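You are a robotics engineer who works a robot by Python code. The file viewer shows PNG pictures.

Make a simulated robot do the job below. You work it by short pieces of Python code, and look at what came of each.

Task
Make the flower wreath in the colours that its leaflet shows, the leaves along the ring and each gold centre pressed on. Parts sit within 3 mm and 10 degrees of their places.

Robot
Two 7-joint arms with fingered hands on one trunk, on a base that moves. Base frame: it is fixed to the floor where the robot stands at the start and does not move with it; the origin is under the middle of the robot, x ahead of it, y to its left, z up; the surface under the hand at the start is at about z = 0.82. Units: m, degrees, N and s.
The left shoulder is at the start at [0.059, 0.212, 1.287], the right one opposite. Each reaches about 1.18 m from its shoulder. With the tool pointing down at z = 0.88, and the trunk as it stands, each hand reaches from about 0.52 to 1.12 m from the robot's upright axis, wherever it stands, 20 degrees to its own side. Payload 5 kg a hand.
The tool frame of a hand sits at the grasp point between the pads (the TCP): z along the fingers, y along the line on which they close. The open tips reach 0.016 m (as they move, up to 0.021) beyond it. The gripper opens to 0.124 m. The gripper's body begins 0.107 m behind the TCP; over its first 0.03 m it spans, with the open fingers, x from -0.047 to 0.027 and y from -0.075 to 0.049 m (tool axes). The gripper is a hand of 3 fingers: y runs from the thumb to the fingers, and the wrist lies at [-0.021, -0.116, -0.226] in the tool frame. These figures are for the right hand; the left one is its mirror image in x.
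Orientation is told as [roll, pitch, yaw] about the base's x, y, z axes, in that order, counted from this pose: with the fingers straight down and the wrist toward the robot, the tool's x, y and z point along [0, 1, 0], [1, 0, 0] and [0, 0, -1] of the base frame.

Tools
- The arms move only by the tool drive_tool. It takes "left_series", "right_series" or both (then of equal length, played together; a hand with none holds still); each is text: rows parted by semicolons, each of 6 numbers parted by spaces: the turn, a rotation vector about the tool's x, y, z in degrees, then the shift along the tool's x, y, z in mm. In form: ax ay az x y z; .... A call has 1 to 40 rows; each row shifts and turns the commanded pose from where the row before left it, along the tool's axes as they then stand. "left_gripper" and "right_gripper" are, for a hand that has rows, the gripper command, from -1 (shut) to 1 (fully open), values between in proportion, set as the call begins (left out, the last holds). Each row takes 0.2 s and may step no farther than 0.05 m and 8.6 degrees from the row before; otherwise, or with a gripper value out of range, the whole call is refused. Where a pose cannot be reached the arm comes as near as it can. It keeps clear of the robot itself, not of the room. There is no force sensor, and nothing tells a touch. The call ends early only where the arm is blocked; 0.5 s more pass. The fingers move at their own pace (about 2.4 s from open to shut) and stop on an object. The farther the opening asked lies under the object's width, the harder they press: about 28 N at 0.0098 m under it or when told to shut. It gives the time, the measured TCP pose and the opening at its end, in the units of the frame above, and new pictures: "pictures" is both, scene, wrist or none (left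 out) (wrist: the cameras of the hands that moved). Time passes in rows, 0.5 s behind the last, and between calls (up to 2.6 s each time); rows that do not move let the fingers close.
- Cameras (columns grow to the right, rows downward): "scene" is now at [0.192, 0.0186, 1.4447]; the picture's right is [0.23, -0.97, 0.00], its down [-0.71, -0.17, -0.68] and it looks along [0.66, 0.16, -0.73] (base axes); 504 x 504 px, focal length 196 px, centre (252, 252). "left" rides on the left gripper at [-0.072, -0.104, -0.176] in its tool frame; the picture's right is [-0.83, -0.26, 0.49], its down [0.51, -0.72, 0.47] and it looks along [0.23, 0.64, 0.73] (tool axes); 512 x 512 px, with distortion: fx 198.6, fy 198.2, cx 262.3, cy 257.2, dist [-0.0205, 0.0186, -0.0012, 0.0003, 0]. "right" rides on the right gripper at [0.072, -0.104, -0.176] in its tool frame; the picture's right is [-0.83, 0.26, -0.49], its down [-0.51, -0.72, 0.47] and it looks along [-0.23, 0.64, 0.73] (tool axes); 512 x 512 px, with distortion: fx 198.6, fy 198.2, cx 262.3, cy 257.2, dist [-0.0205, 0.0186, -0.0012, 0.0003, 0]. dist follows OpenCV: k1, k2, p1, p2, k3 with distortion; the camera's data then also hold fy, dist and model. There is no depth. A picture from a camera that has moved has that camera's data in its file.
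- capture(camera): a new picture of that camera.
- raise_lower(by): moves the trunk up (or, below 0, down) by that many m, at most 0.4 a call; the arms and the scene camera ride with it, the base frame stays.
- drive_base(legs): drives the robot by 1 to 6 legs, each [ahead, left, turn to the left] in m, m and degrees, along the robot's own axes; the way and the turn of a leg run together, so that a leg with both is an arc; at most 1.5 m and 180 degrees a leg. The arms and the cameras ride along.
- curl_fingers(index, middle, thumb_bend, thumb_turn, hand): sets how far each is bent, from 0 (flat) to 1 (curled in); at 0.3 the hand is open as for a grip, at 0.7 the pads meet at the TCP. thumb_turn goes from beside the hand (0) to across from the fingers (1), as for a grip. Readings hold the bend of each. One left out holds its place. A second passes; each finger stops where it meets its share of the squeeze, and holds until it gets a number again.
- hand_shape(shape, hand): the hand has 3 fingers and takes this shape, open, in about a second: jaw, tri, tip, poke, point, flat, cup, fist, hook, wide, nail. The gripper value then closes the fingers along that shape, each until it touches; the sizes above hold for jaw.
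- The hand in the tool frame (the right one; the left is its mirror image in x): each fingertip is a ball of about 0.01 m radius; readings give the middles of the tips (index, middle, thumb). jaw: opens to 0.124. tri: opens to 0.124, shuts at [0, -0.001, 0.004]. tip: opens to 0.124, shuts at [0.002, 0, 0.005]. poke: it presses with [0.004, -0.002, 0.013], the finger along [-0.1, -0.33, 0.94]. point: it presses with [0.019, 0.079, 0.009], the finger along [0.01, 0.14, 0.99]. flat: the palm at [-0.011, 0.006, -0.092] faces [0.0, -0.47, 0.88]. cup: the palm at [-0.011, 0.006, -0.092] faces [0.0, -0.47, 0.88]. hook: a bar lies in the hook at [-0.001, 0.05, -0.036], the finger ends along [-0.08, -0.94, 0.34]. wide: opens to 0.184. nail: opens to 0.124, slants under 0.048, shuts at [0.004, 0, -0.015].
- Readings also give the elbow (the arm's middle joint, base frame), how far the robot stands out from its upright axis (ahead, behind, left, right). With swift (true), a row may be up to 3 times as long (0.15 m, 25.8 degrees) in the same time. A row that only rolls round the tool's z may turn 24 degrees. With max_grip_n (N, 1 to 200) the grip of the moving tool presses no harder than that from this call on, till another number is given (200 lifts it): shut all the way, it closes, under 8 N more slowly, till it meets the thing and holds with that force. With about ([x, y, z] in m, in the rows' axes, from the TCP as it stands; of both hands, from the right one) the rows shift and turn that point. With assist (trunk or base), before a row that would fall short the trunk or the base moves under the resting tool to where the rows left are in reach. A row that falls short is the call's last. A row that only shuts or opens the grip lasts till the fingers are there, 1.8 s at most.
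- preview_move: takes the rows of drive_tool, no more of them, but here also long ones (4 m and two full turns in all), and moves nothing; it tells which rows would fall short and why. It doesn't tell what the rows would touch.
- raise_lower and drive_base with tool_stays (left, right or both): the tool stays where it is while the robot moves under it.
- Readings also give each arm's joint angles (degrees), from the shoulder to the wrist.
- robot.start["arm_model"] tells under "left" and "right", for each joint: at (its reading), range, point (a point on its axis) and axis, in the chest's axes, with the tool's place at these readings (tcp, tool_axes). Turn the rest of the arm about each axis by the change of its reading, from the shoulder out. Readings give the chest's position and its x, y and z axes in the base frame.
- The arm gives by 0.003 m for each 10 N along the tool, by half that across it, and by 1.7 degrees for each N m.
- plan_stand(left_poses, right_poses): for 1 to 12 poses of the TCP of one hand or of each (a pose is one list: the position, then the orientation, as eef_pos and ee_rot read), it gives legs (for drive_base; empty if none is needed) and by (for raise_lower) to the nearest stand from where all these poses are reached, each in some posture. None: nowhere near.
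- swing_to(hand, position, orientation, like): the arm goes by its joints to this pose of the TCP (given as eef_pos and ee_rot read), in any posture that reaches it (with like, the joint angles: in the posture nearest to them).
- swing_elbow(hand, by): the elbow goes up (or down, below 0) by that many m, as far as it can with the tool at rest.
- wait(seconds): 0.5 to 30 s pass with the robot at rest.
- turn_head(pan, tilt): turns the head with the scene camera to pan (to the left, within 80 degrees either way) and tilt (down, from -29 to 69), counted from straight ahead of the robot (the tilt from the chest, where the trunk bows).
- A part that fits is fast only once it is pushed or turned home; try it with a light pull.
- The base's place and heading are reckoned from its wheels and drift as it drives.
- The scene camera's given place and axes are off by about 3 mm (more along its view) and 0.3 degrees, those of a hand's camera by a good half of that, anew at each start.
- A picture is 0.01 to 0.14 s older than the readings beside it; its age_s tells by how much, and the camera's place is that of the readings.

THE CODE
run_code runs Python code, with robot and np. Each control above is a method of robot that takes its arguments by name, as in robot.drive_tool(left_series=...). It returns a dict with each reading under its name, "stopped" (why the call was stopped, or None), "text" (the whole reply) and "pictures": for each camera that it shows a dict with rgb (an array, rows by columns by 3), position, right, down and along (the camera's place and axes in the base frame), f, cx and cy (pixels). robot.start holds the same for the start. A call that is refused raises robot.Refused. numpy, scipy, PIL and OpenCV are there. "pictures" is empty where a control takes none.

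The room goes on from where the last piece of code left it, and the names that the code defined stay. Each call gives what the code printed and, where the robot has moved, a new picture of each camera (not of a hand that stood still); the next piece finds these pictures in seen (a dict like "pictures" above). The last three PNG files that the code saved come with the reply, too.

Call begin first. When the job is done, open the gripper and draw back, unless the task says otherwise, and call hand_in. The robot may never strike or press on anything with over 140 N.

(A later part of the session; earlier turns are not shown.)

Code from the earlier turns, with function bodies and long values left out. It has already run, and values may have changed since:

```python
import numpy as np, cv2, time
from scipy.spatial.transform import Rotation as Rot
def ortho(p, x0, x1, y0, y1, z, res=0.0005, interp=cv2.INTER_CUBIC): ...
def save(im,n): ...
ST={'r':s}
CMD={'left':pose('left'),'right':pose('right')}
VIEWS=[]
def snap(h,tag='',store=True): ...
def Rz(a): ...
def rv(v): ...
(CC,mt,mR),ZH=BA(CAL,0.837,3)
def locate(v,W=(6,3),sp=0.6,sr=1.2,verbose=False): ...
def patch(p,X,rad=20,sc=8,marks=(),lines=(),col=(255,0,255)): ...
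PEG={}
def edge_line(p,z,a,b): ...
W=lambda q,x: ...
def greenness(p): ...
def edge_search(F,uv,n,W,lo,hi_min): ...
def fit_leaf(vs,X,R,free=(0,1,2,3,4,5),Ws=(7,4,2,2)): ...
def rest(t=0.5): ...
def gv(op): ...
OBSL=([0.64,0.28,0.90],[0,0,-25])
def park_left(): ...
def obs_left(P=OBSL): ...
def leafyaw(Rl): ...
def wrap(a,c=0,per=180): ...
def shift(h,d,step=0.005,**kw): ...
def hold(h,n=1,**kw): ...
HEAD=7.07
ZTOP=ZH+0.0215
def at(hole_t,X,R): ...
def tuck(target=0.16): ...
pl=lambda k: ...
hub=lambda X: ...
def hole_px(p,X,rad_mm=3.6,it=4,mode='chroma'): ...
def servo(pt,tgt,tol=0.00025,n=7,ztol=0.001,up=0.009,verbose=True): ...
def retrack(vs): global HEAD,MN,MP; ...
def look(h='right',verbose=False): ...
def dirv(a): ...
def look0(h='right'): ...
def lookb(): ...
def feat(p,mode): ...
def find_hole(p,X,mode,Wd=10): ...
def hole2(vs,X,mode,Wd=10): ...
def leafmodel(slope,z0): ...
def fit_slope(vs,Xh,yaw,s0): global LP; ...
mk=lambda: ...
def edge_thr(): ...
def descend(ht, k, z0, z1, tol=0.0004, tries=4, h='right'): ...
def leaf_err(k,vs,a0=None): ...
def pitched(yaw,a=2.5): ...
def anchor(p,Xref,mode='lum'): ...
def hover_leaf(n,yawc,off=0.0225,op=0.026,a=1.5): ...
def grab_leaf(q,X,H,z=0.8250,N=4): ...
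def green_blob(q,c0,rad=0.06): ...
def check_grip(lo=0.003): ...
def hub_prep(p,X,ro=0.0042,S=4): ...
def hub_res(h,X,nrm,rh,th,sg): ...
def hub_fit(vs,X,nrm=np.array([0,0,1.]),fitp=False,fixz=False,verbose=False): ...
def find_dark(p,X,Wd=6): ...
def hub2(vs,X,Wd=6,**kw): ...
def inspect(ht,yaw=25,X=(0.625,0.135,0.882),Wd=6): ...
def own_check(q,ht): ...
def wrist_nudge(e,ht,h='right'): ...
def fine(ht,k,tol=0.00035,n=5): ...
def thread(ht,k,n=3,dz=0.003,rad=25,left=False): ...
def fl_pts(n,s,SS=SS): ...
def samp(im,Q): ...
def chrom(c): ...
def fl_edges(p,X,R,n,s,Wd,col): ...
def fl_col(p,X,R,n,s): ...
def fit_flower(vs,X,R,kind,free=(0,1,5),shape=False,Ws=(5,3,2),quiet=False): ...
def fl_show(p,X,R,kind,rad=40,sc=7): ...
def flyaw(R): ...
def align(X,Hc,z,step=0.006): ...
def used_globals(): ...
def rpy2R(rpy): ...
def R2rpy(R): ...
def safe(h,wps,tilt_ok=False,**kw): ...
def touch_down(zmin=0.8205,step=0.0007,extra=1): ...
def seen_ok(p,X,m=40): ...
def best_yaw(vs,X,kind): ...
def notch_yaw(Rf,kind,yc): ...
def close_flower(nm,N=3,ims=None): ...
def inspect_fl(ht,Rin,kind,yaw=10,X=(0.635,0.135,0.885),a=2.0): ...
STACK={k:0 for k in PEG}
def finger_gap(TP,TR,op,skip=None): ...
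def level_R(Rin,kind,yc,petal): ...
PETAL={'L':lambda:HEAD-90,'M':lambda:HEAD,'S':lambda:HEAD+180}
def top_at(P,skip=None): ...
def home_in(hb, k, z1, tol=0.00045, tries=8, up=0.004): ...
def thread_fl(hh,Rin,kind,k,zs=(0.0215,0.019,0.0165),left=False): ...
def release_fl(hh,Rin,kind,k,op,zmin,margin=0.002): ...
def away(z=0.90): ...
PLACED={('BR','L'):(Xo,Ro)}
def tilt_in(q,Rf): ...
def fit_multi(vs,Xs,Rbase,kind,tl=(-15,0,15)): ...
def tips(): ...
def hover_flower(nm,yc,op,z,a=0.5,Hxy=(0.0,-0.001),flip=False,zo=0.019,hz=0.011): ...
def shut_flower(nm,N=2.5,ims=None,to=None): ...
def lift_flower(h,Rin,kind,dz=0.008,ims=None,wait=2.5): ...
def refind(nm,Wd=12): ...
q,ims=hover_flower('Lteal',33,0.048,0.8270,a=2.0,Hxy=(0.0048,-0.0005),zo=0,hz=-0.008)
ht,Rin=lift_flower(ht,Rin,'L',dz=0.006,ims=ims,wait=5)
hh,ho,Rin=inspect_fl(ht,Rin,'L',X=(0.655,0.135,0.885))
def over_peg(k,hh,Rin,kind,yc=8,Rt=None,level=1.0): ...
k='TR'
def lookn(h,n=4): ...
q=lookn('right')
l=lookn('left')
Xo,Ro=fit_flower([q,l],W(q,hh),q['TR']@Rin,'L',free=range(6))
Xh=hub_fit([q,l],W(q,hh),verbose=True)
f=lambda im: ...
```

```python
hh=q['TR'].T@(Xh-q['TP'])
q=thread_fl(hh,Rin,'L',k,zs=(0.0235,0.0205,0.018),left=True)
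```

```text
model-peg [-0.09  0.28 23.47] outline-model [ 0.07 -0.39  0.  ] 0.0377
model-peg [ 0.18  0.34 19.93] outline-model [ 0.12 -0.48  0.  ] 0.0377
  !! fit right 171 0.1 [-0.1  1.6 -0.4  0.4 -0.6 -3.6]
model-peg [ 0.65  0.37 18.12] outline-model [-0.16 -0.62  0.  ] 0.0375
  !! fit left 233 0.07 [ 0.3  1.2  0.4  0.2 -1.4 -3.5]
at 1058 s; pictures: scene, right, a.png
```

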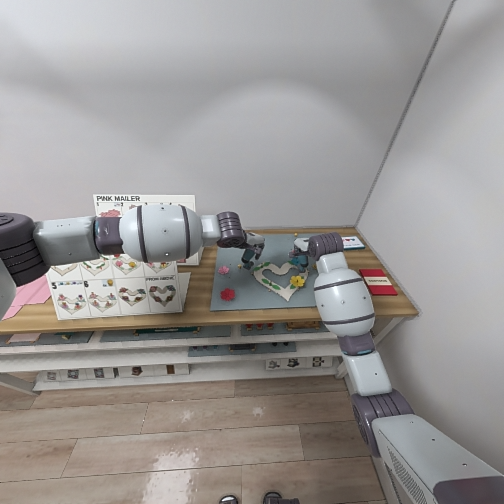

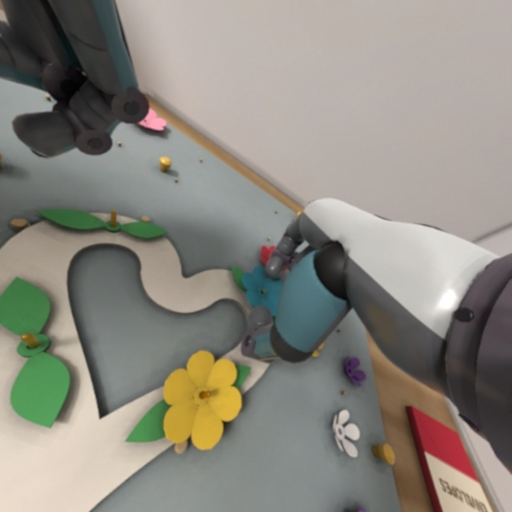

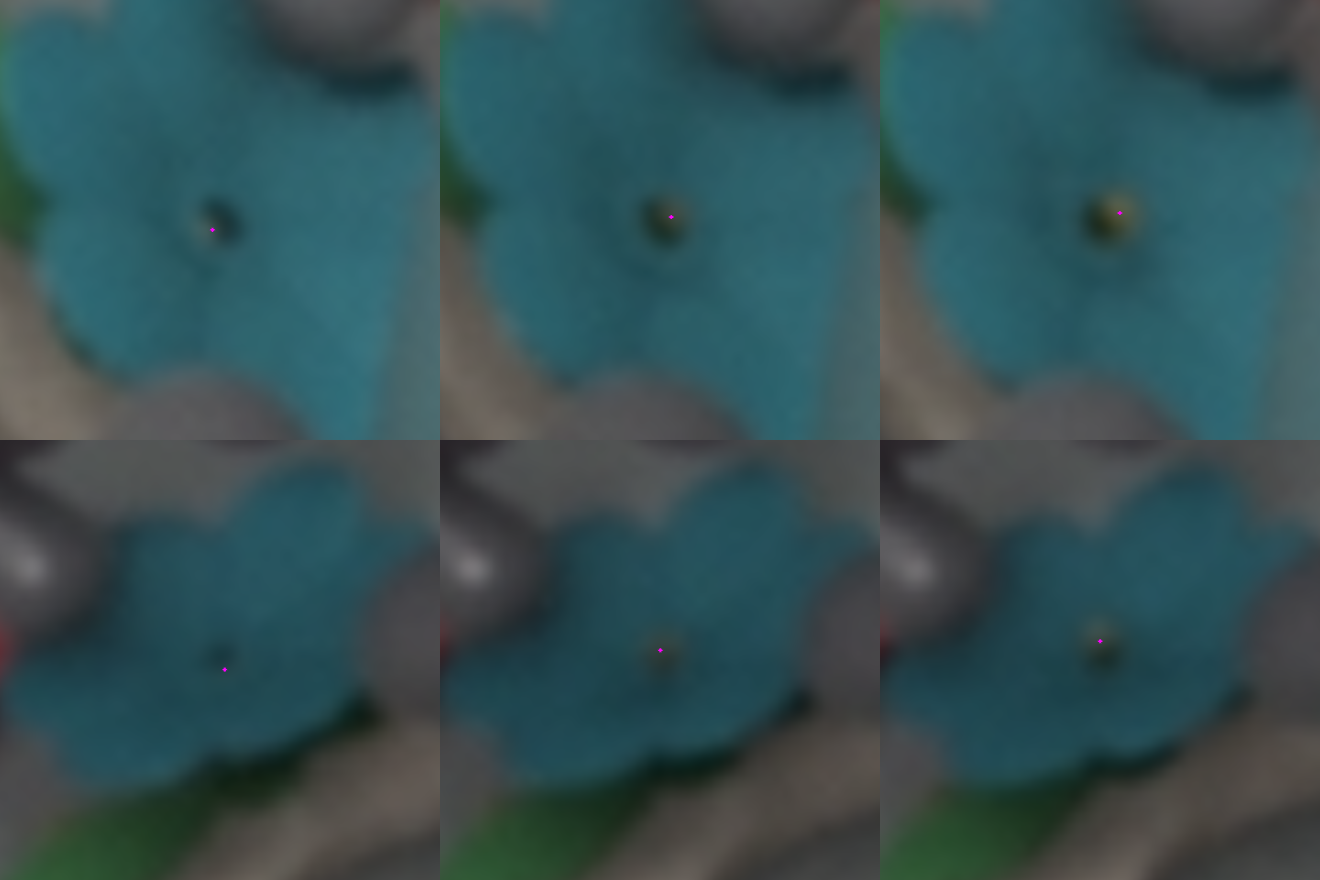

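```python
retrack(VIEWS[-2:]); q=look(verbose=True); print((W(q,hh)-PEG[k])*1000, finger_gap(q['TP'],q['TR'],0.046,k)); ims=[patch(q,PEG[k]+[0,0,0.012],50,5)]
for op in (0.043,0.048):
    hold('right',1,right_gripper=gv(op)); rest(1.0); q=look(verbose=True); ims.append(patch(q,PEG[k]+[0,0,0.012],50,5)); print(ST['r']['right_opening'],tips().tolist())
    l=look('left'); Xo,Ro=fit_flower([q,l],PEG[k]+[0,0,0.012],Rz(HEAD-90),'L',free=range(6),Ws=(7,4,2)); print(((Xo-PEG[k])*1000).round(1))
    if Xo[2]-ZH>0.011 and op<0.045 and np.linalg.norm(Xo[:2]-PEG[k][:2])>0.003: break
save(np.hstack(ims),'a.png')
```

```text
ring moved [0.34 0.32] [[-0.1, -1.9], [0.1, -1.2]] heading 8.62
locate right 171 0.065 [ 0.1  0.3 -0.4 -0.3 -0.3 -0.2] TCP [700.39  90.37 848.58]
[ 0.4806875   0.29954591 18.1602938 ] 0.0018174352802494687
locate right 167 0.065 [ 0.1  0.3 -0.3 -0.4 -0.3 -0.4] TCP [700.53  90.12 848.43]
0.0428 [[3.3, 30.900000000000002, -14.6], [2.6, -33.0, -16.2]]
flower [702.19  95.49 842.93] rpy [ -0.5  -0.4 -82.8] [47, 55] 0.12 
[-0.3  0.1  7.8]
locate right 165 0.068 [ 0.1  0.3 -0.3 -0.4 -0.3 -0.3] TCP [700.55  90.15 848.44]
0.0481 [[3.5, 33.9, -14.4], [2.4, -34.6, -16.2]]
flower [702.3   95.44 842.76] rpy [ -0.2  -0.3 -82.6] [50, 55] 0.11 
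[-0.1  0.1  7.6]
at 1061 s; pictures: scene, right, a.png
```

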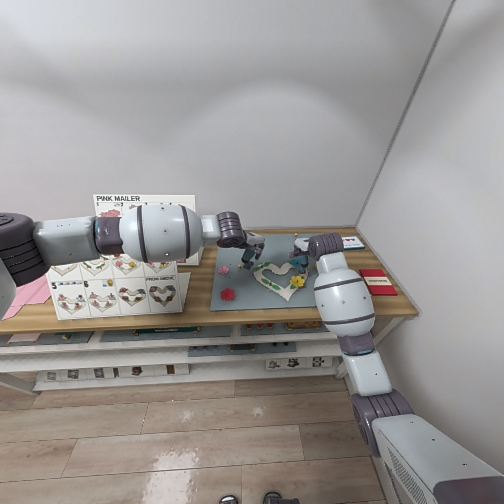

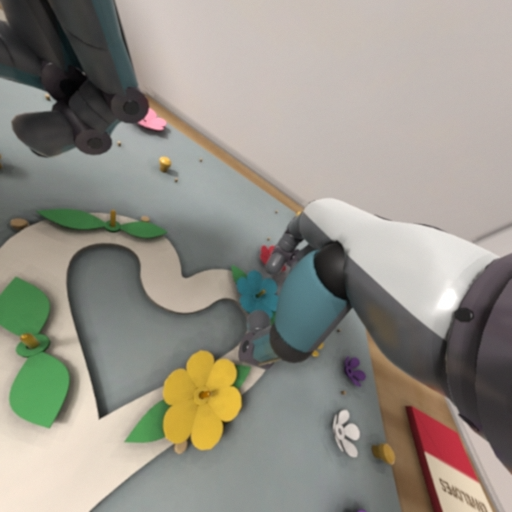

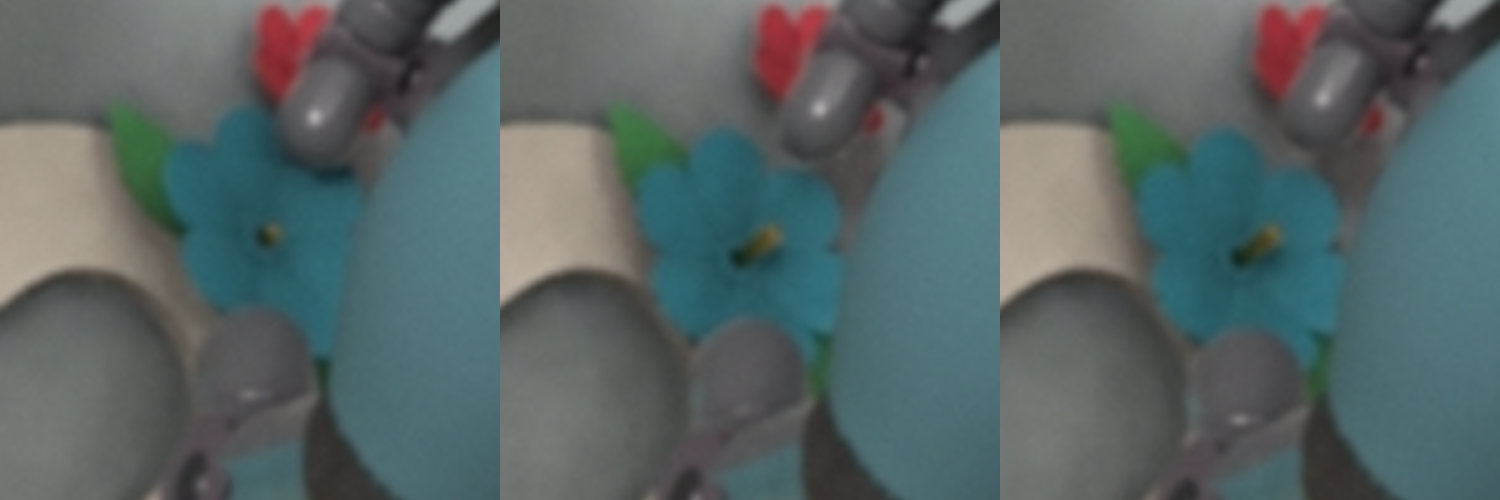

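```python
STACK['TR']=1; PLACED[('TR','L')]=(Xo,Ro)
away(); park_left()
def inspect_fl(ht,Rin,kind,yaw=10,X=(0.650,0.145,0.888),a=2.0):
    Rt=pitched(yaw,a); p=CMD['right'][0]
    safe('right',[(np.r_[p[:2],max(p[2],0.89)],CMD['right'][1],0.012),(at(ht,np.r_[X[:2],0.897],Rt),Rt,0.025)],quiet=True); check_grip(0.008)
    if np.linalg.norm(CMD['left'][0]-OBSL[0])>0.01: obs_left()
    safe('right',[(at(ht,X,Rt),Rt,0.012)],quiet=True); rest(0.8); hs=[]; ho=[]
    for i in range(2):
        q=lookn('right'); l=lookn('left')
        Xo,Ro=fit_flower([q,l],W(q,ht),q['TR']@Rin,kind,free=range(6))
        Xh=hub_fit([q,l],Xo+0.0008*Ro[:,2],nrm=Ro[:,2],verbose=True); hs.append(q['TR'].T@(Xh-q['TP'])); ho.append(q['TR'].T@(Xo-q['TP']))
        print(q['n'],l['n'],round(q['med'],2),round(l['med'],2),'hole in tool',(hs[-1]*1000).round(2),'outline',(ho[-1]*1000).round(2))
    save(np.hstack([fl_show(p,Xo,Ro,kind,40,7) for p in (q,l)]+[patch(p,Xh,14,20,marks=[Xh]) for p in (q,l)]),'b.png'); print('opening',ST['r']['right_opening'])
    return np.mean(hs,0),np.mean(ho,0),q['TR'].T@Ro
safe('right',[([0.80,0.28,0.905],[0,0,40])])
q,ims=hover_flower('Lpink',55,0.048,0.8270,a=2.0,Hxy=(0.0048,-0.0005),zo=0,hz=-0.008)
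ht,Rin,t=shut_flower('Lpink',N=3,ims=ims,to=0.035)
```

```text
left at [0.4573, 0.5005, 1.1699] [0.1, 0.1, 0.1] op 0.0233 j [123.3, 64.9, -86.0, 133.2, 70.0, -79.6, 63.4] gaps 0.223 0.466 0.131
right at [0.797, 0.2795, 0.904] [-0.1, 0.5, 40.0] op 0.0481 j [69.5, 12.0, -26.8, 74.5, 35.3, -76.5, -9.0] gaps 0.249 0.096 0.206
right at [0.8638, 0.3612, 0.8855] [-0.1, -2.0, 55.1] op 0.0481 j [82.2, 3.7, -31.7, 45.1, 48.6, -64.6, -31.8] gaps 0.321 0.151 0.138
flower [862.33 363.08 833.3 ] rpy [ 0.  0. 25.] [50] 0.09 
flower [861.79 364.53 833.3 ] rpy [ 0.   0.  25.1] [53] 0.19 
0 hub in tool [ 5.6 -0.1 11.7] z 0.845 cmd 0.8466 yaw diff 0.1 0.0481 [[3.5, 33.9, -14.4], [2.4, -34.6, -16.2]]
0 hub in tool [5.1 0.2 2.9] z 0.8362 cmd 0.8376 yaw diff 0.2 0.0481 [[3.5, 33.9, -14.4], [2.4, -34.6, -16.2]]
0 hub in tool [ 5.6 -0.6 -2.7] z 0.8306 cmd 0.8314 yaw diff 1.4 0.0481 [[3.5, 33.9, -14.4], [2.4, -34.6, -16.2]]
0 hub in tool [ 4.8 -0.2 -6.1] z 0.8272 cmd 0.8278 yaw diff -0.1 0.0481 [[3.5, 33.9, -14.4], [2.4, -34.6, -16.2]]
shut [[4.0, 29.2, -15.2], [3.5, -31.2, -16.6]] 0.0406
flower [864.5  366.61 833.3 ] rpy [-4.   3.9 26.5] [45] 0.13 
hub in tool [ 4.7  2.8 -5.2] leans to index / to +x [5.4 1.7]
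at 1083 s; pictures: scene, right, left, a.png
```

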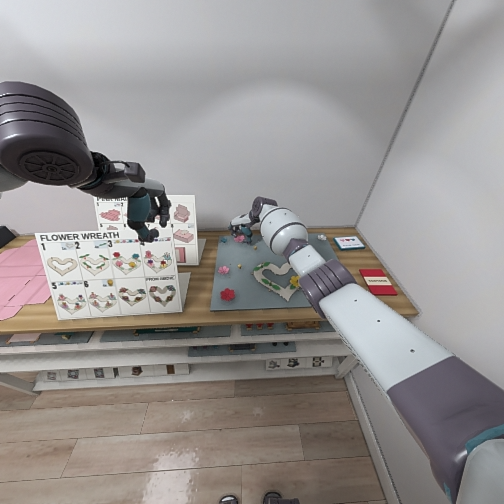

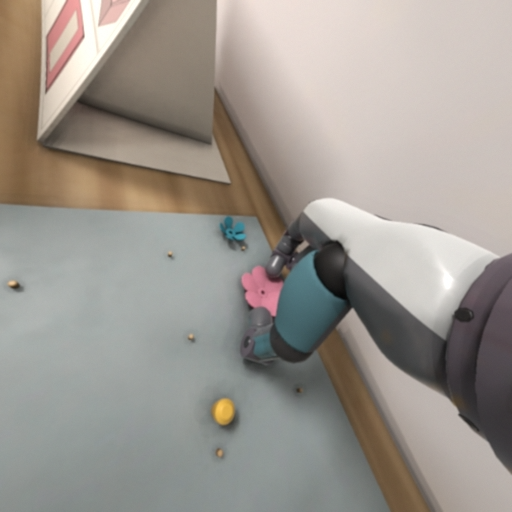

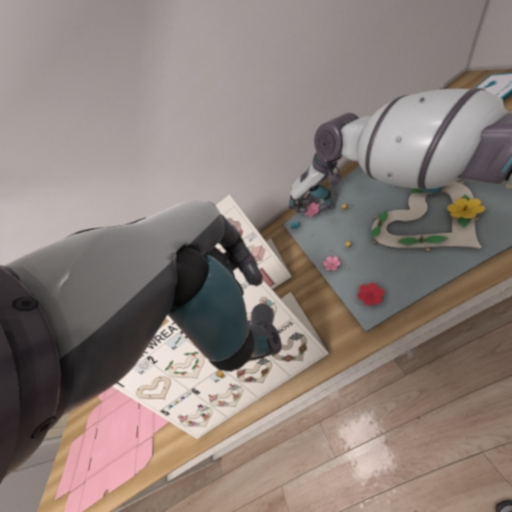

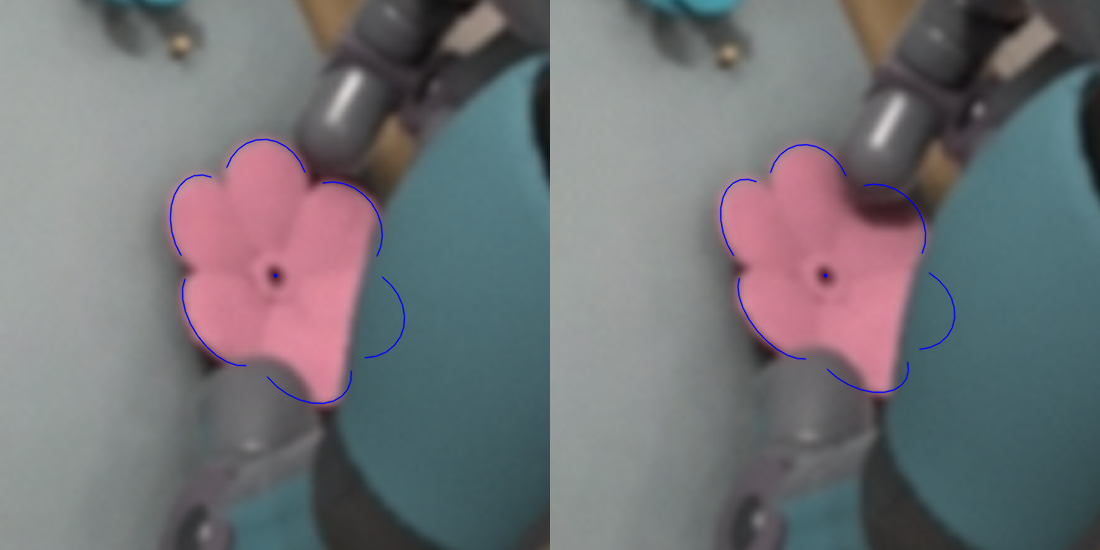

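```python
ht,Rin=lift_flower(ht,Rin,'L')
ht,Rin=lift_flower(ht,Rin,'L',dz=0.006,wait=3)
hh,ho,Rin=inspect_fl(ht,Rin,'L')
k='BL'
q,ok=over_peg(k,hh,Rin,'L',level=0.7)
if ok: q=thread_fl(hh,Rin,'L',k,zs=(0.0235,0.0205,0.018))
```

```text
up [[4.0, 29.2, -15.2], [3.6, -30.1, -16.7]] 0.0385 [0.8661, 0.3614, 0.8352]
flower [864.36 366.92 841.14] rpy [-5.   4.  25.8] [44] 0.12 
[ 4.9  2.8 -5.2] [6.  2.4]
up [[4.0, 29.2, -15.2], [3.6, -30.1, -16.7]] 0.0385 [0.867, 0.3622, 0.8422]
flower [864.26 367.39 847.25] rpy [-4.9  4.2 25.8] [45] 0.11 
[ 5.   2.8 -5.2] [6.1 2.2]
left at [0.6397, 0.2804, 0.9023] [-0.1, -0.2, -25.0] op 0.0233 j [104.8, 31.7, -99.2, 101.0, 51.7, -51.5, 51.7] gaps 0.129 0.201 0.06
flower [651.43 143.64 886.51] rpy [ -3.2   5.2 -19.6] [41, 52] 0.19 
hub [650.79 144.55 887.3 ] rms 0.8  [[-38.0, -17.0, 97.0], [-31.0, -1.0, 78.0]]
181 198 0.05 0.05 hole in tool [ 5.63  5.01 -5.17] outline [ 4.63  5.46 -4.36]
flower [651.51 143.6  886.42] rpy [ -3.3   5.3 -19.6] [41, 52] 0.17 
hub [650.85 144.52 887.24] rms 0.8  [[-37.0, -17.0, 96.0], [-31.0, 2.0, 76.0]]
182 195 0.05 0.05 hole in tool [ 5.59  5.07 -5.09] outline [ 4.57  5.52 -4.26]
opening 0.0359
hand [ 0.3 -6.3  8. ] finger gap at hub 20/17/14: [14.4, 11.4, 8.4]
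left at [0.4572, 0.4991, 1.1706] [0.2, 0.1, 0.2] op 0.0233 j [124.6, 64.8, -87.2, 133.2, 70.3, -79.3, 63.7] gaps 0.13 0.467 0.13
right at [0.5813, 0.199, 0.8749] [0.4, -6.3, 7.9] op 0.0359 j [41.3, 23.1, -27.4, 119.9, 8.0, -86.9, 33.8] gaps 0.156 0.123 0.247
  hole seen vs model [ 0.19 -0.21  0.  ] 0.0359
[[1.6, -1.3, 31.0], [0.5, -0.3, 30.0], [0.4, -0.2, 27.9], [-0.1, -0.1, 27.2], [-0.1, -0.1, 25.7], [-0.1, -0.2, 24.8], [-0.9, -0.3, 24.0]]
[[-0.6, -0.4, 27.9], [0.4, -0.5, 27.0], [0.2, 0.6, 25.5], [0.3, -0.1, 24.1]]
model-peg [ 0.2   0.22 23.05] outline-model [ 0.68 -0.65  0.  ] 0.0362
model-peg [-0.84  0.26 21.06] outline-model [ 0.96 -0.56  0.  ] 0.0354
model-peg [-0.64  0.23 18.15] outline-model [ 0.93 -0.59  0.  ] 0.0349
at 1133 s; pictures: scene, right, a.png
```

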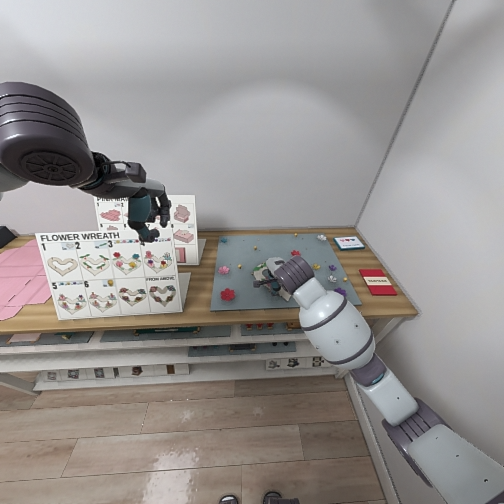

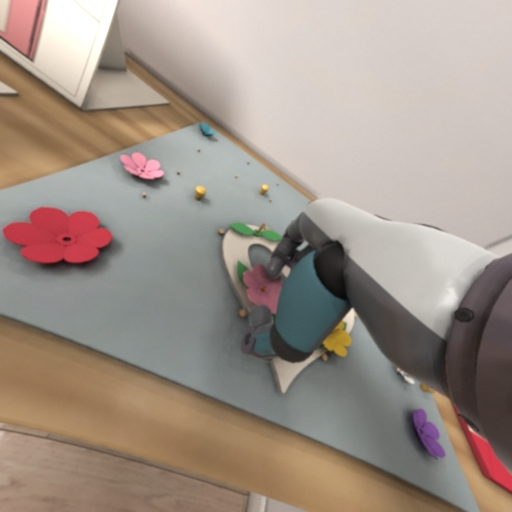

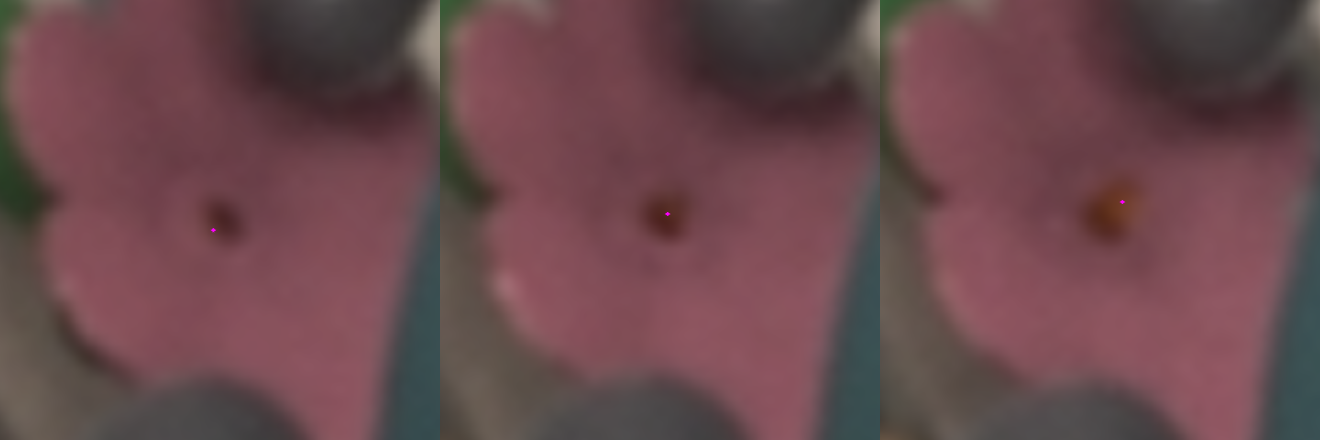

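```python
def lower_on(hh,k,zmin,op,margin=0.002):
    for i in range(6):
        q=look(); X=W(q,hh); gap=min(finger_gap(q['TP'],q['TR'],o,k) for o in (ST['r']['right_opening'],op))
        dz=-min(0.003,gap-margin,X[2]-ZH-zmin)
        if dz>-0.0008: break
        shift('right',np.r_[0.4*(PEG[k][:2]-X[:2]),dz],0.0015); rest()
    print('release at',((X-PEG[k])*1000).round(1),'finger gap',round(gap*1000,1)); return q
def let_go(hh,Rin,kind,k,ops):
    q=look(); lv={'L':1,'M':2,'S':3}[kind]; Xs=PEG[k]+[0,0,0.004*(1+lv)]; ims=[patch(q,Xs,50,5)]; Rw=q['TR']@Rin; free=False
    for op in ops:
        hold('right',1,right_gripper=gv(op)); rest(1.0); q=look()
        Xo,Ro=fit_flower([q],Xs,Rz(flyaw(Rw)),kind,free=(0,1,3,4,5),Ws=(6,4,2)); d=(Xo-Xs)*1000; t=np.degrees(np.arccos(Ro[2,2]))
        print('op',ST['r']['right_opening'],'seat offset',d.round(1),'tilt',round(t,1),'ring dx',q['dx'].round(1)); ims.append(fl_show(q,Xo,Ro,kind,50,5))
        free=np.linalg.norm(d)<1.8 and t<5
        if not free and op!=ops[0]: break
    save(np.hstack(ims),'b.png'); 
    if free: STACK[k]=lv; PLACED[(k,kind)]=(Xo,Ro)
    print('free' if free else 'NOT seated'); return free
lower_on(hh,k,0.0105,0.048)
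let_go(hh,Rin,'L',k,(0.040,0.044,0.048))
```

```text
release at [-0.  -0.2 10.7] finger gap 4.8
  !! fit right 90 0.14 [-1.2 -0.8 -0.   0.1  0.6  0.9]
flower [588.94 208.72 843.14] rpy [  0.9   4.2 -25.2] [48] 0.12 
op 0.0407 seat offset [3.5 0.3 0. ] tilt 4.3 ring dx [-1.2 -0.8 -0.   0.1  0.6  0.9]
  !! fit right 81 0.16 [-0.8 -0.8 -1.1  0.2  0.4  0.4]
flower [586.22 210.25 843.14] rpy [  5.    3.3 -25.8] [50] 0.14 
op 0.0432 seat offset [0.8 1.8 0. ] tilt 6.0 ring dx [-0.8 -0.8 -1.1  0.2  0.4  0.4]
NOT seated
at 1140 s; pictures: scene, right, b.png
```

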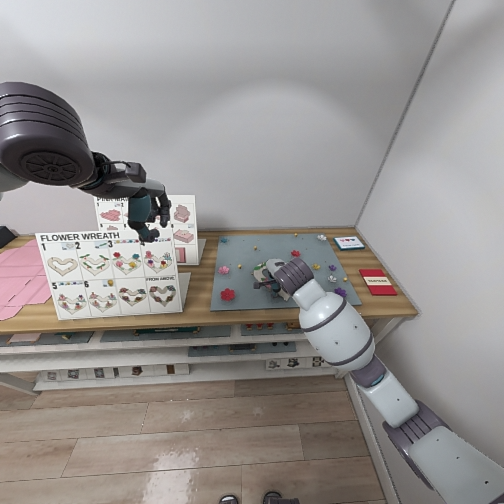

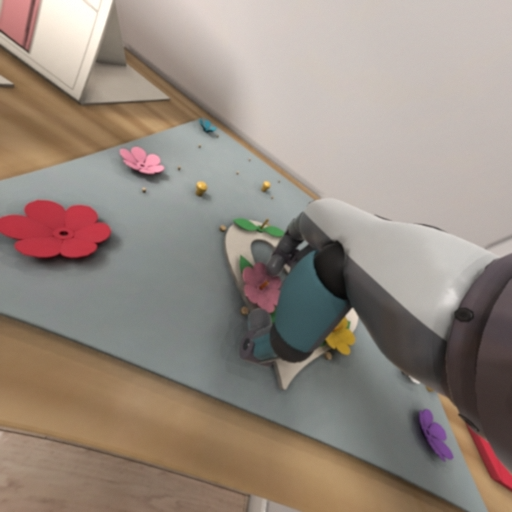

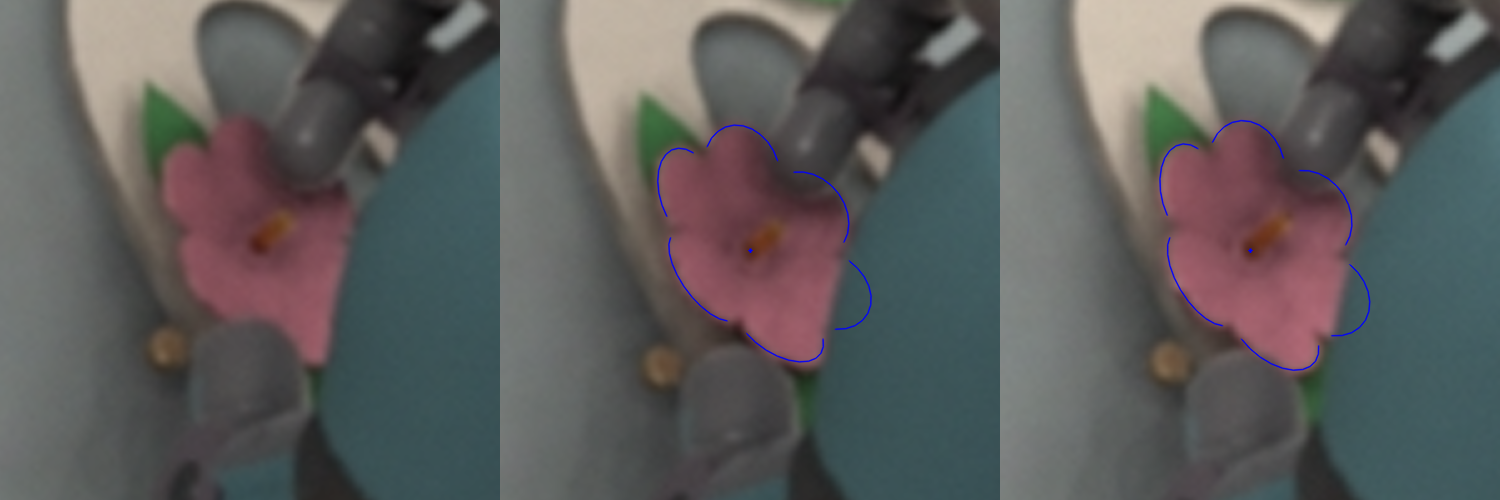

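```python
ims=[]; Xs=PEG[k]+[0,0,0.008]
rest(3); q=look(); ims.append(patch(q,Xs,60,4))
hold('right',1,right_gripper=gv(0.048)); rest(1.0); q=look(); ims.append(patch(q,Xs,60,4)); print(ST['r']['right_opening'],tips().tolist())
rest(3); q=look(); ims.append(patch(q,Xs,60,4)); Xo,Ro=fit_flower([q],Xs,Rz(-25),'L',free=(0,1,3,4,5),Ws=(6,4,2)); print((Xo-Xs)*1000)
l=snap('left'); ims.append(patch(l,Xs,30,8))
save(np.hstack(ims),'a.png')
```

```text
!! fit right 81 0.16 [-0.9 -0.9 -1.1  0.1  0.4  0.4]
  !! fit right 81 0.14 [-0.8 -0.9 -1.1  0.1  0.4  0.4]
0.0484 [[3.4, 33.6, -13.799999999999999], [3.6, -34.2, -16.299999999999997]]
  !! fit right 81 0.16 [-0.9 -0.8 -1.   0.1  0.4  0.4]
flower [587.09 210.26 843.14] rpy [  5.9   4.4 -25. ] [51] 0.09 
[1.65149976 1.79394635 0.        ]
at 1148 s; pictures: scene, right, a.png
```

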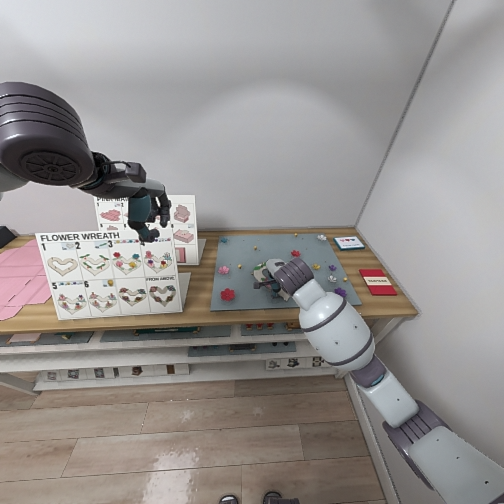

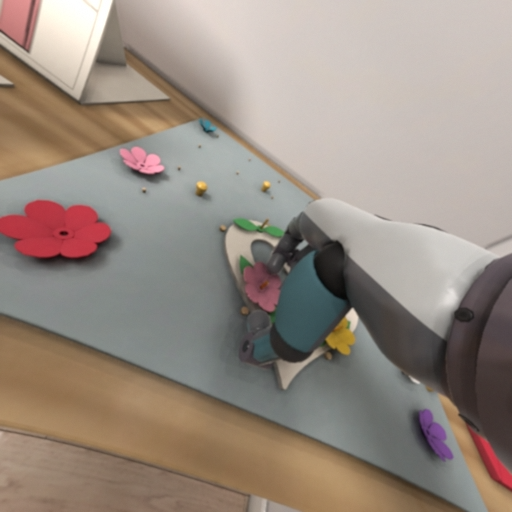

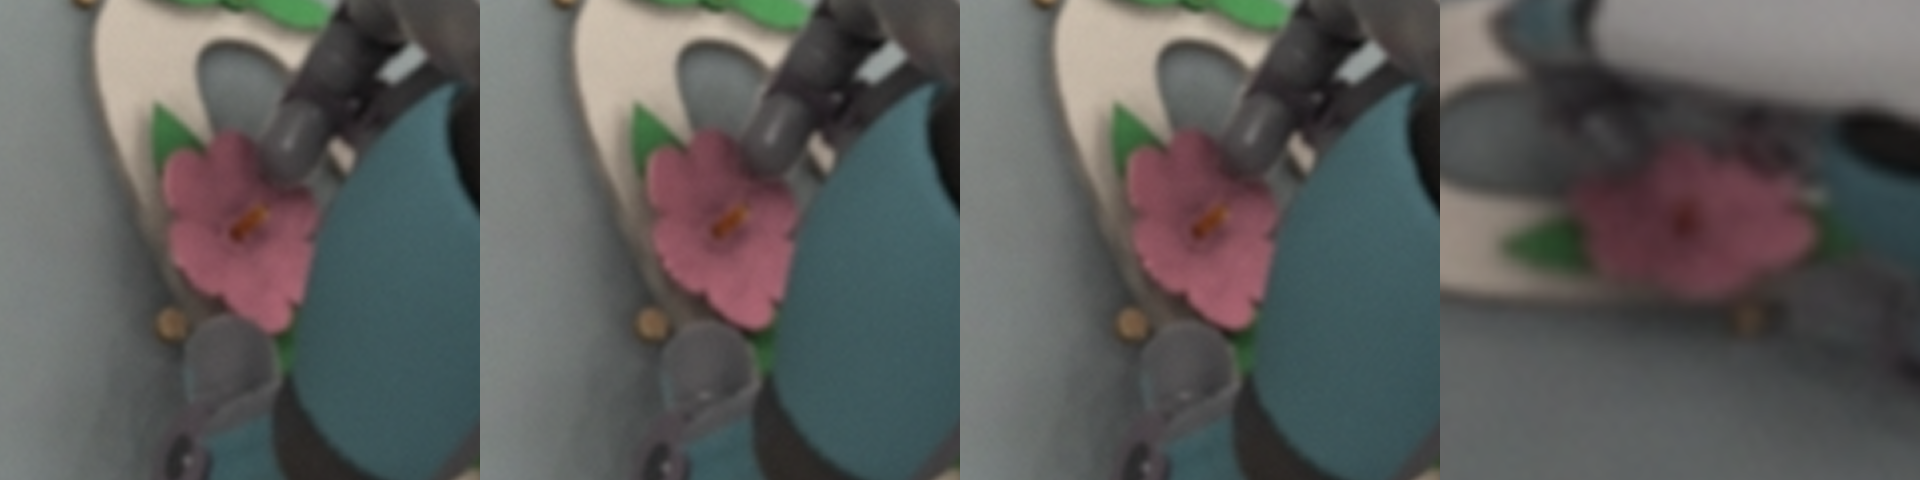

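```python
ims=[]; ty=CMD['right'][1][:,1].copy(); ty[2]=0
for i in range(3):
    shift('right',0.0013*ty,0.0013); rest(0.8); q=look(); Xo,Ro=fit_flower([q],Xs,Rz(-25),'L',free=(0,1,3,4,5),Ws=(6,4,2)); print((Xo-Xs)*1000,ST['r']['right_eef_pos']); ims.append(fl_show(q,Xo,Ro,'L',60,4))
    if Ro[2,2]>np.cos(np.radians(3)): break
save(np.hstack(ims),'a.png')
```

```text
!! fit right 79 0.15 [-0.9 -1.6 -0.3 -0.2  0.2  0. ]
flower [587.04 210.34 843.14] rpy [  3.7   4.5 -24.9] [50] 0.09 
[1.60046764 1.8741047  0.        ] [0.583, 0.2031, 0.8388]
  !! fit right 79 0.14 [-1.8 -1.4 -1.1 -0.4  0.3  0. ]
flower [586.5  210.53 843.14] rpy [ -1.2   2.6 -22.6] [50] 0.11 
[1.06168982 2.06598556 0.        ] [0.5853, 0.2041, 0.8397]
at 1151 s; pictures: scene, a.png
```

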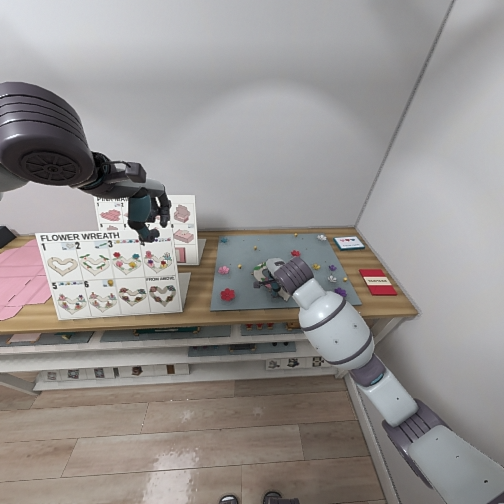

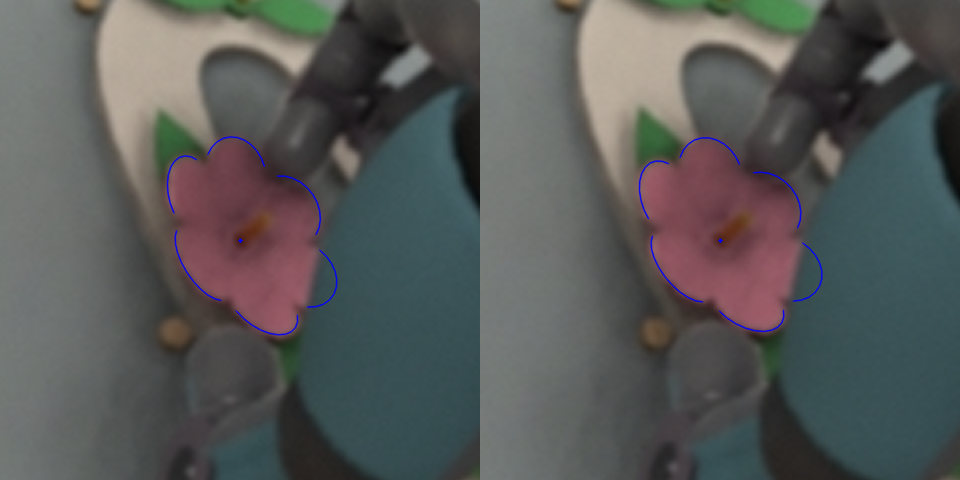

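```python
ims=[]
for i in range(2):
    shift('right',[0,0,0.004],0.002); rest(0.6); q=lookb(); ims.append(patch(q,Xs,60,4))
Xo,Ro=fit_flower([q],Xo,Ro,'L',free=(0,1,3,4,5),Ws=(6,4,2))
if np.linalg.norm(Xo-Xs)>0.004: save(np.hstack(ims),'a.png'); raise RuntimeError('check')
STACK['BL']=1
away()
def survey(show=True):
    safe('right',[([0.66,0.07,0.93],[0,0,25])],quiet=True); obs_left(([0.62,0.32,0.94],[0,0,-25])); rest(0.8)
    snap('right'); snap('left'); retrack(VIEWS[-2:])
    q=lookn('right'); l=lookn('left'); print(q['n'],round(q['med'],2),q['dx'].round(1),l['n'],round(l['med'],2),l['dx'].round(1))
    save(np.hstack([ortho(p,0.50,0.77,0.03,0.32,ZH+0.008,res=0.0004) for p in (q,l)]),'a.png'); return q,l
q,l=survey()
for kk in PEG:
    leaf_err(kk,[q,l])
    if STACK[kk]: X1,R1=fit_flower([q,l],PEG[kk]+[0,0,0.008],Rz(HEAD-90),'L',free=range(6)); print('   ',kk,((X1-PEG[kk])*1000).round(1))
```

```text
flower [587.99 211.98 843.14] rpy [  0.2  -0.3 -22.2] [54] 0.13 
Traceback (most recent call last):
  File "code157", line 5, in <module>
    if np.linalg.norm(Xo-Xs)>0.004: save(np.hstack(ims),'a.png'); raise RuntimeError('check')
                                                                  ^^^^^^^^^^^^^^^^^^^^^^^^^^^
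RuntimeError: check
at 1153 s; pictures: scene, right, a.png
```

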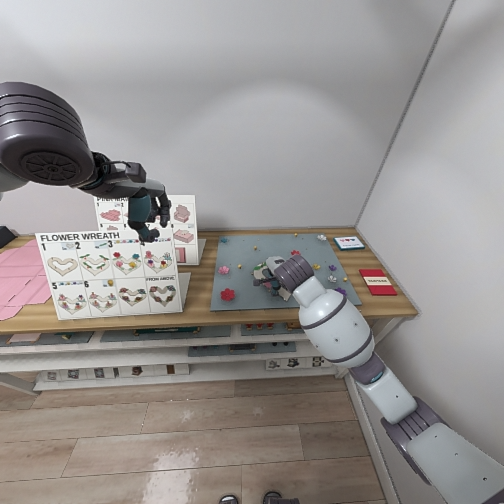

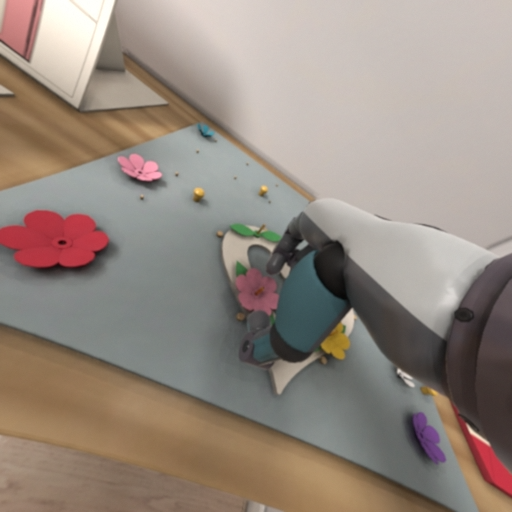

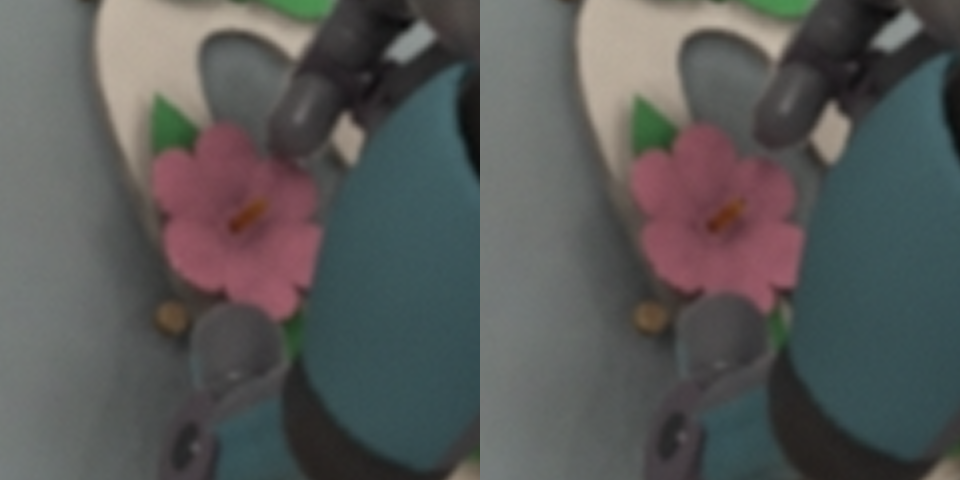

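```python
STACK['BL']=1
away()
def survey(show=True):
    safe('right',[([0.66,0.07,0.93],[0,0,25])],quiet=True); obs_left(([0.62,0.32,0.94],[0,0,-25])); rest(0.8)
    snap('right'); snap('left'); retrack(VIEWS[-2:])
    q=lookn('right'); l=lookn('left'); print(q['n'],round(q['med'],2),q['dx'].round(1),l['n'],round(l['med'],2),l['dx'].round(1))
    save(np.hstack([ortho(p,0.50,0.77,0.03,0.32,ZH+0.008,res=0.0004) for p in (q,l)]),'a.png'); return q,l
q,l=survey()
for kk in PEG:
    leaf_err(kk,[q,l])
    if STACK[kk]: X1,R1=fit_flower([q,l],PEG[kk]+[0,0,0.008],Rz(HEAD-90),'L',free=range(6)); print('   ',kk,((X1-PEG[kk])*1000).round(1))
```

```text
tuck 0.07 -> 0.222
left at [0.62, 0.32, 0.9399] [-0.1, -0.3, -24.7] op 0.0233 j [107.1, 37.3, -98.2, 106.2, 54.6, -52.8, 49.7] gaps 0.223 0.24 0.069
ring moved [-1.76 -1.63] [[0.5, 0.5], [1.3, 1.3]] heading 6.93
210 0.05 [ 0.4  0.4  0.4  0.3 -0.3  0.7] 213 0.05 [-0.3 -0.4 -0.4  0.1  0.  -0.5]
leaf [682.8  246.4  839.08] rpy [ -3.6   1.  -52.4] [84, 84] 0.09
  leaf TL angle error 1.1 offset [0.  0.1 3.9]
leaf [701.3   94.33 838.78] rpy [  -2.2   -0.4 -115. ] [45, 56] 0.1
  leaf TR angle error -2.4 offset [-0.1  0.2  3.6]
flower [701.42  94.61 842.73] rpy [ -0.4   0.3 -84. ] [66, 66] 0.1 
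    TR [0.  0.5 7.6]
leaf [587.57 211.   839.03] rpy [  -9.    -1.6 -124.2] [32, 33] 0.08
  leaf BL angle error 0.2 offset [-0.2  0.4  3.9]
flower [587.94 210.57 843.45] rpy [  0.7   0.3 -82. ] [64, 66] 0.16 
    BL [ 0.2 -0.1  8.3]
leaf [600.31 105.54 839.13] rpy [ -8.6   1.9 -41.8] [43, 41] 0.16
  leaf BR angle error -0.2 offset [ 0.  -0.9  4. ]
flower [600.13 106.58 843.37] rpy [  0.6  -1.  -83.7] [66, 66] 0.14 
    BR [-0.2  0.1  8.2]
at 1165 s; pictures: scene, right, left, a.png
```

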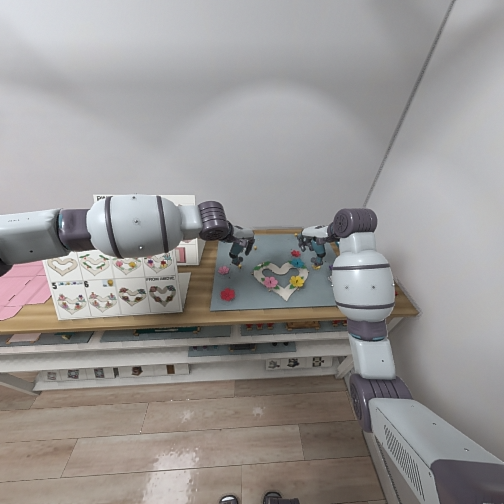

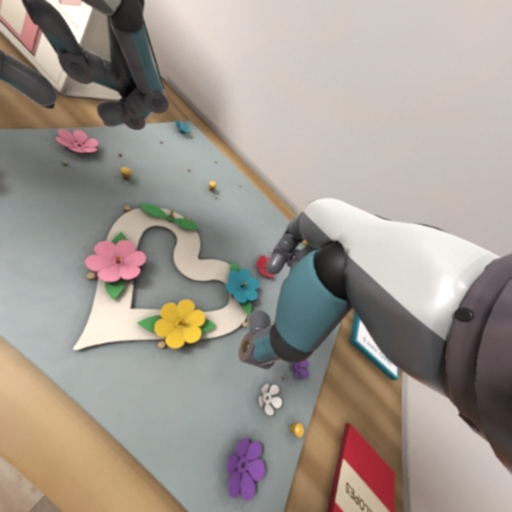

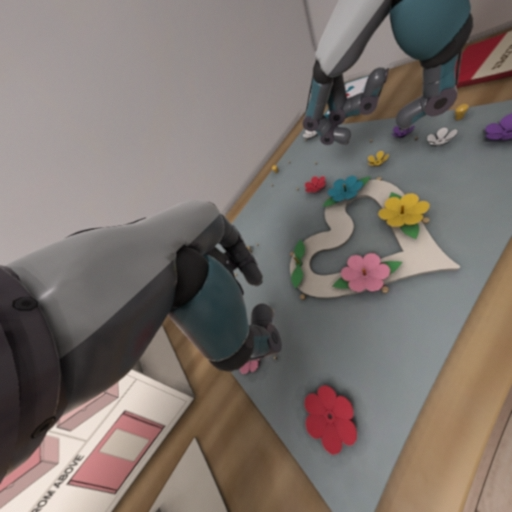

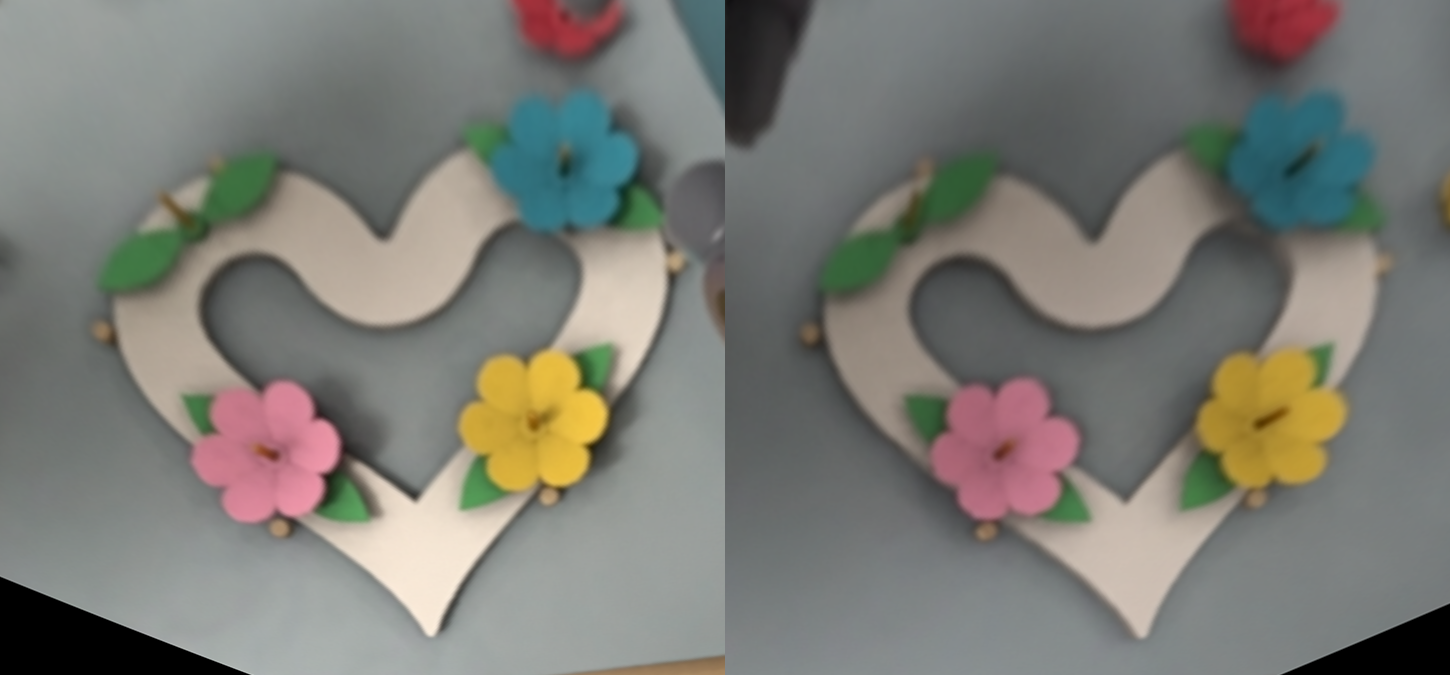

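```python
park_left()
safe('right',[([0.58,0.28,0.915],[0,0,35])])
q,ims=hover_flower('Lred',45,0.048,0.8270,a=2.0,Hxy=(0.0048,-0.0005),zo=0,hz=-0.008)
ht,Rin,t=shut_flower('Lred',N=3,ims=ims,to=0.0372)
```

```text
left at [0.4598, 0.4987, 1.1697] [0.2, -0.1, 0.0] op 0.0233 j [125.1, 64.9, -86.7, 133.1, 70.6, -79.2, 63.2] gaps 0.224 0.465 0.129
right at [0.5762, 0.2785, 0.9142] [-0.1, 0.1, 34.9] op 0.0484 j [47.6, 11.9, -22.6, 114.4, 22.3, -94.3, 5.0] gaps 0.246 0.112 0.178
right at [0.5286, 0.3657, 0.884] [0.2, -1.8, 44.5] op 0.0484 j [47.9, 12.3, -33.8, 114.2, 24.1, -87.5, 6.9] gaps 0.248 0.108 0.089
flower [524.56 370.54 833.3 ] rpy [ 0.   0.  14.8] [56] 0.12 
flower [524.38 370.63 833.3 ] rpy [ 0.   0.  14.6] [52] 0.11 
133 hub in tool [ 4.1 -1.4 12.7] z 0.846 cmd 0.8463 yaw diff 0.4 0.0484 [[3.4, 33.6, -13.8], [3.2, -35.2, -16.1]]
124 hub in tool [ 4.6 -0.5  3.5] z 0.8368 cmd 0.8363 yaw diff 0.8 0.0484 [[3.4, 33.6, -13.8], [3.2, -35.2, -16.1]]
119 hub in tool [ 5.5 -2.9 -3.8] z 0.8296 cmd 0.8295 yaw diff -3.2 0.0484 [[3.4, 33.6, -13.8], [3.2, -35.2, -16.1]]
102 hub in tool [ 4.5 -1.8 -5.8] z 0.8275 cmd 0.8269 yaw diff -8.0 0.0484 [[3.4, 33.6, -13.8], [3.2, -35.2, -16.1]]
shut [[4.3, 30.0, -14.9], [2.9, -29.2, -17.4]] 0.0367
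flower [521.19 370.77 833.3 ] rpy [21.5 -9.6 14.9] [33] 0.15 
hub in tool [ 7.  -0.2 -5.8] leans to index / to +x [-18.4 -14. ]
at 1186 s; pictures: scene, right, left, a.png
```

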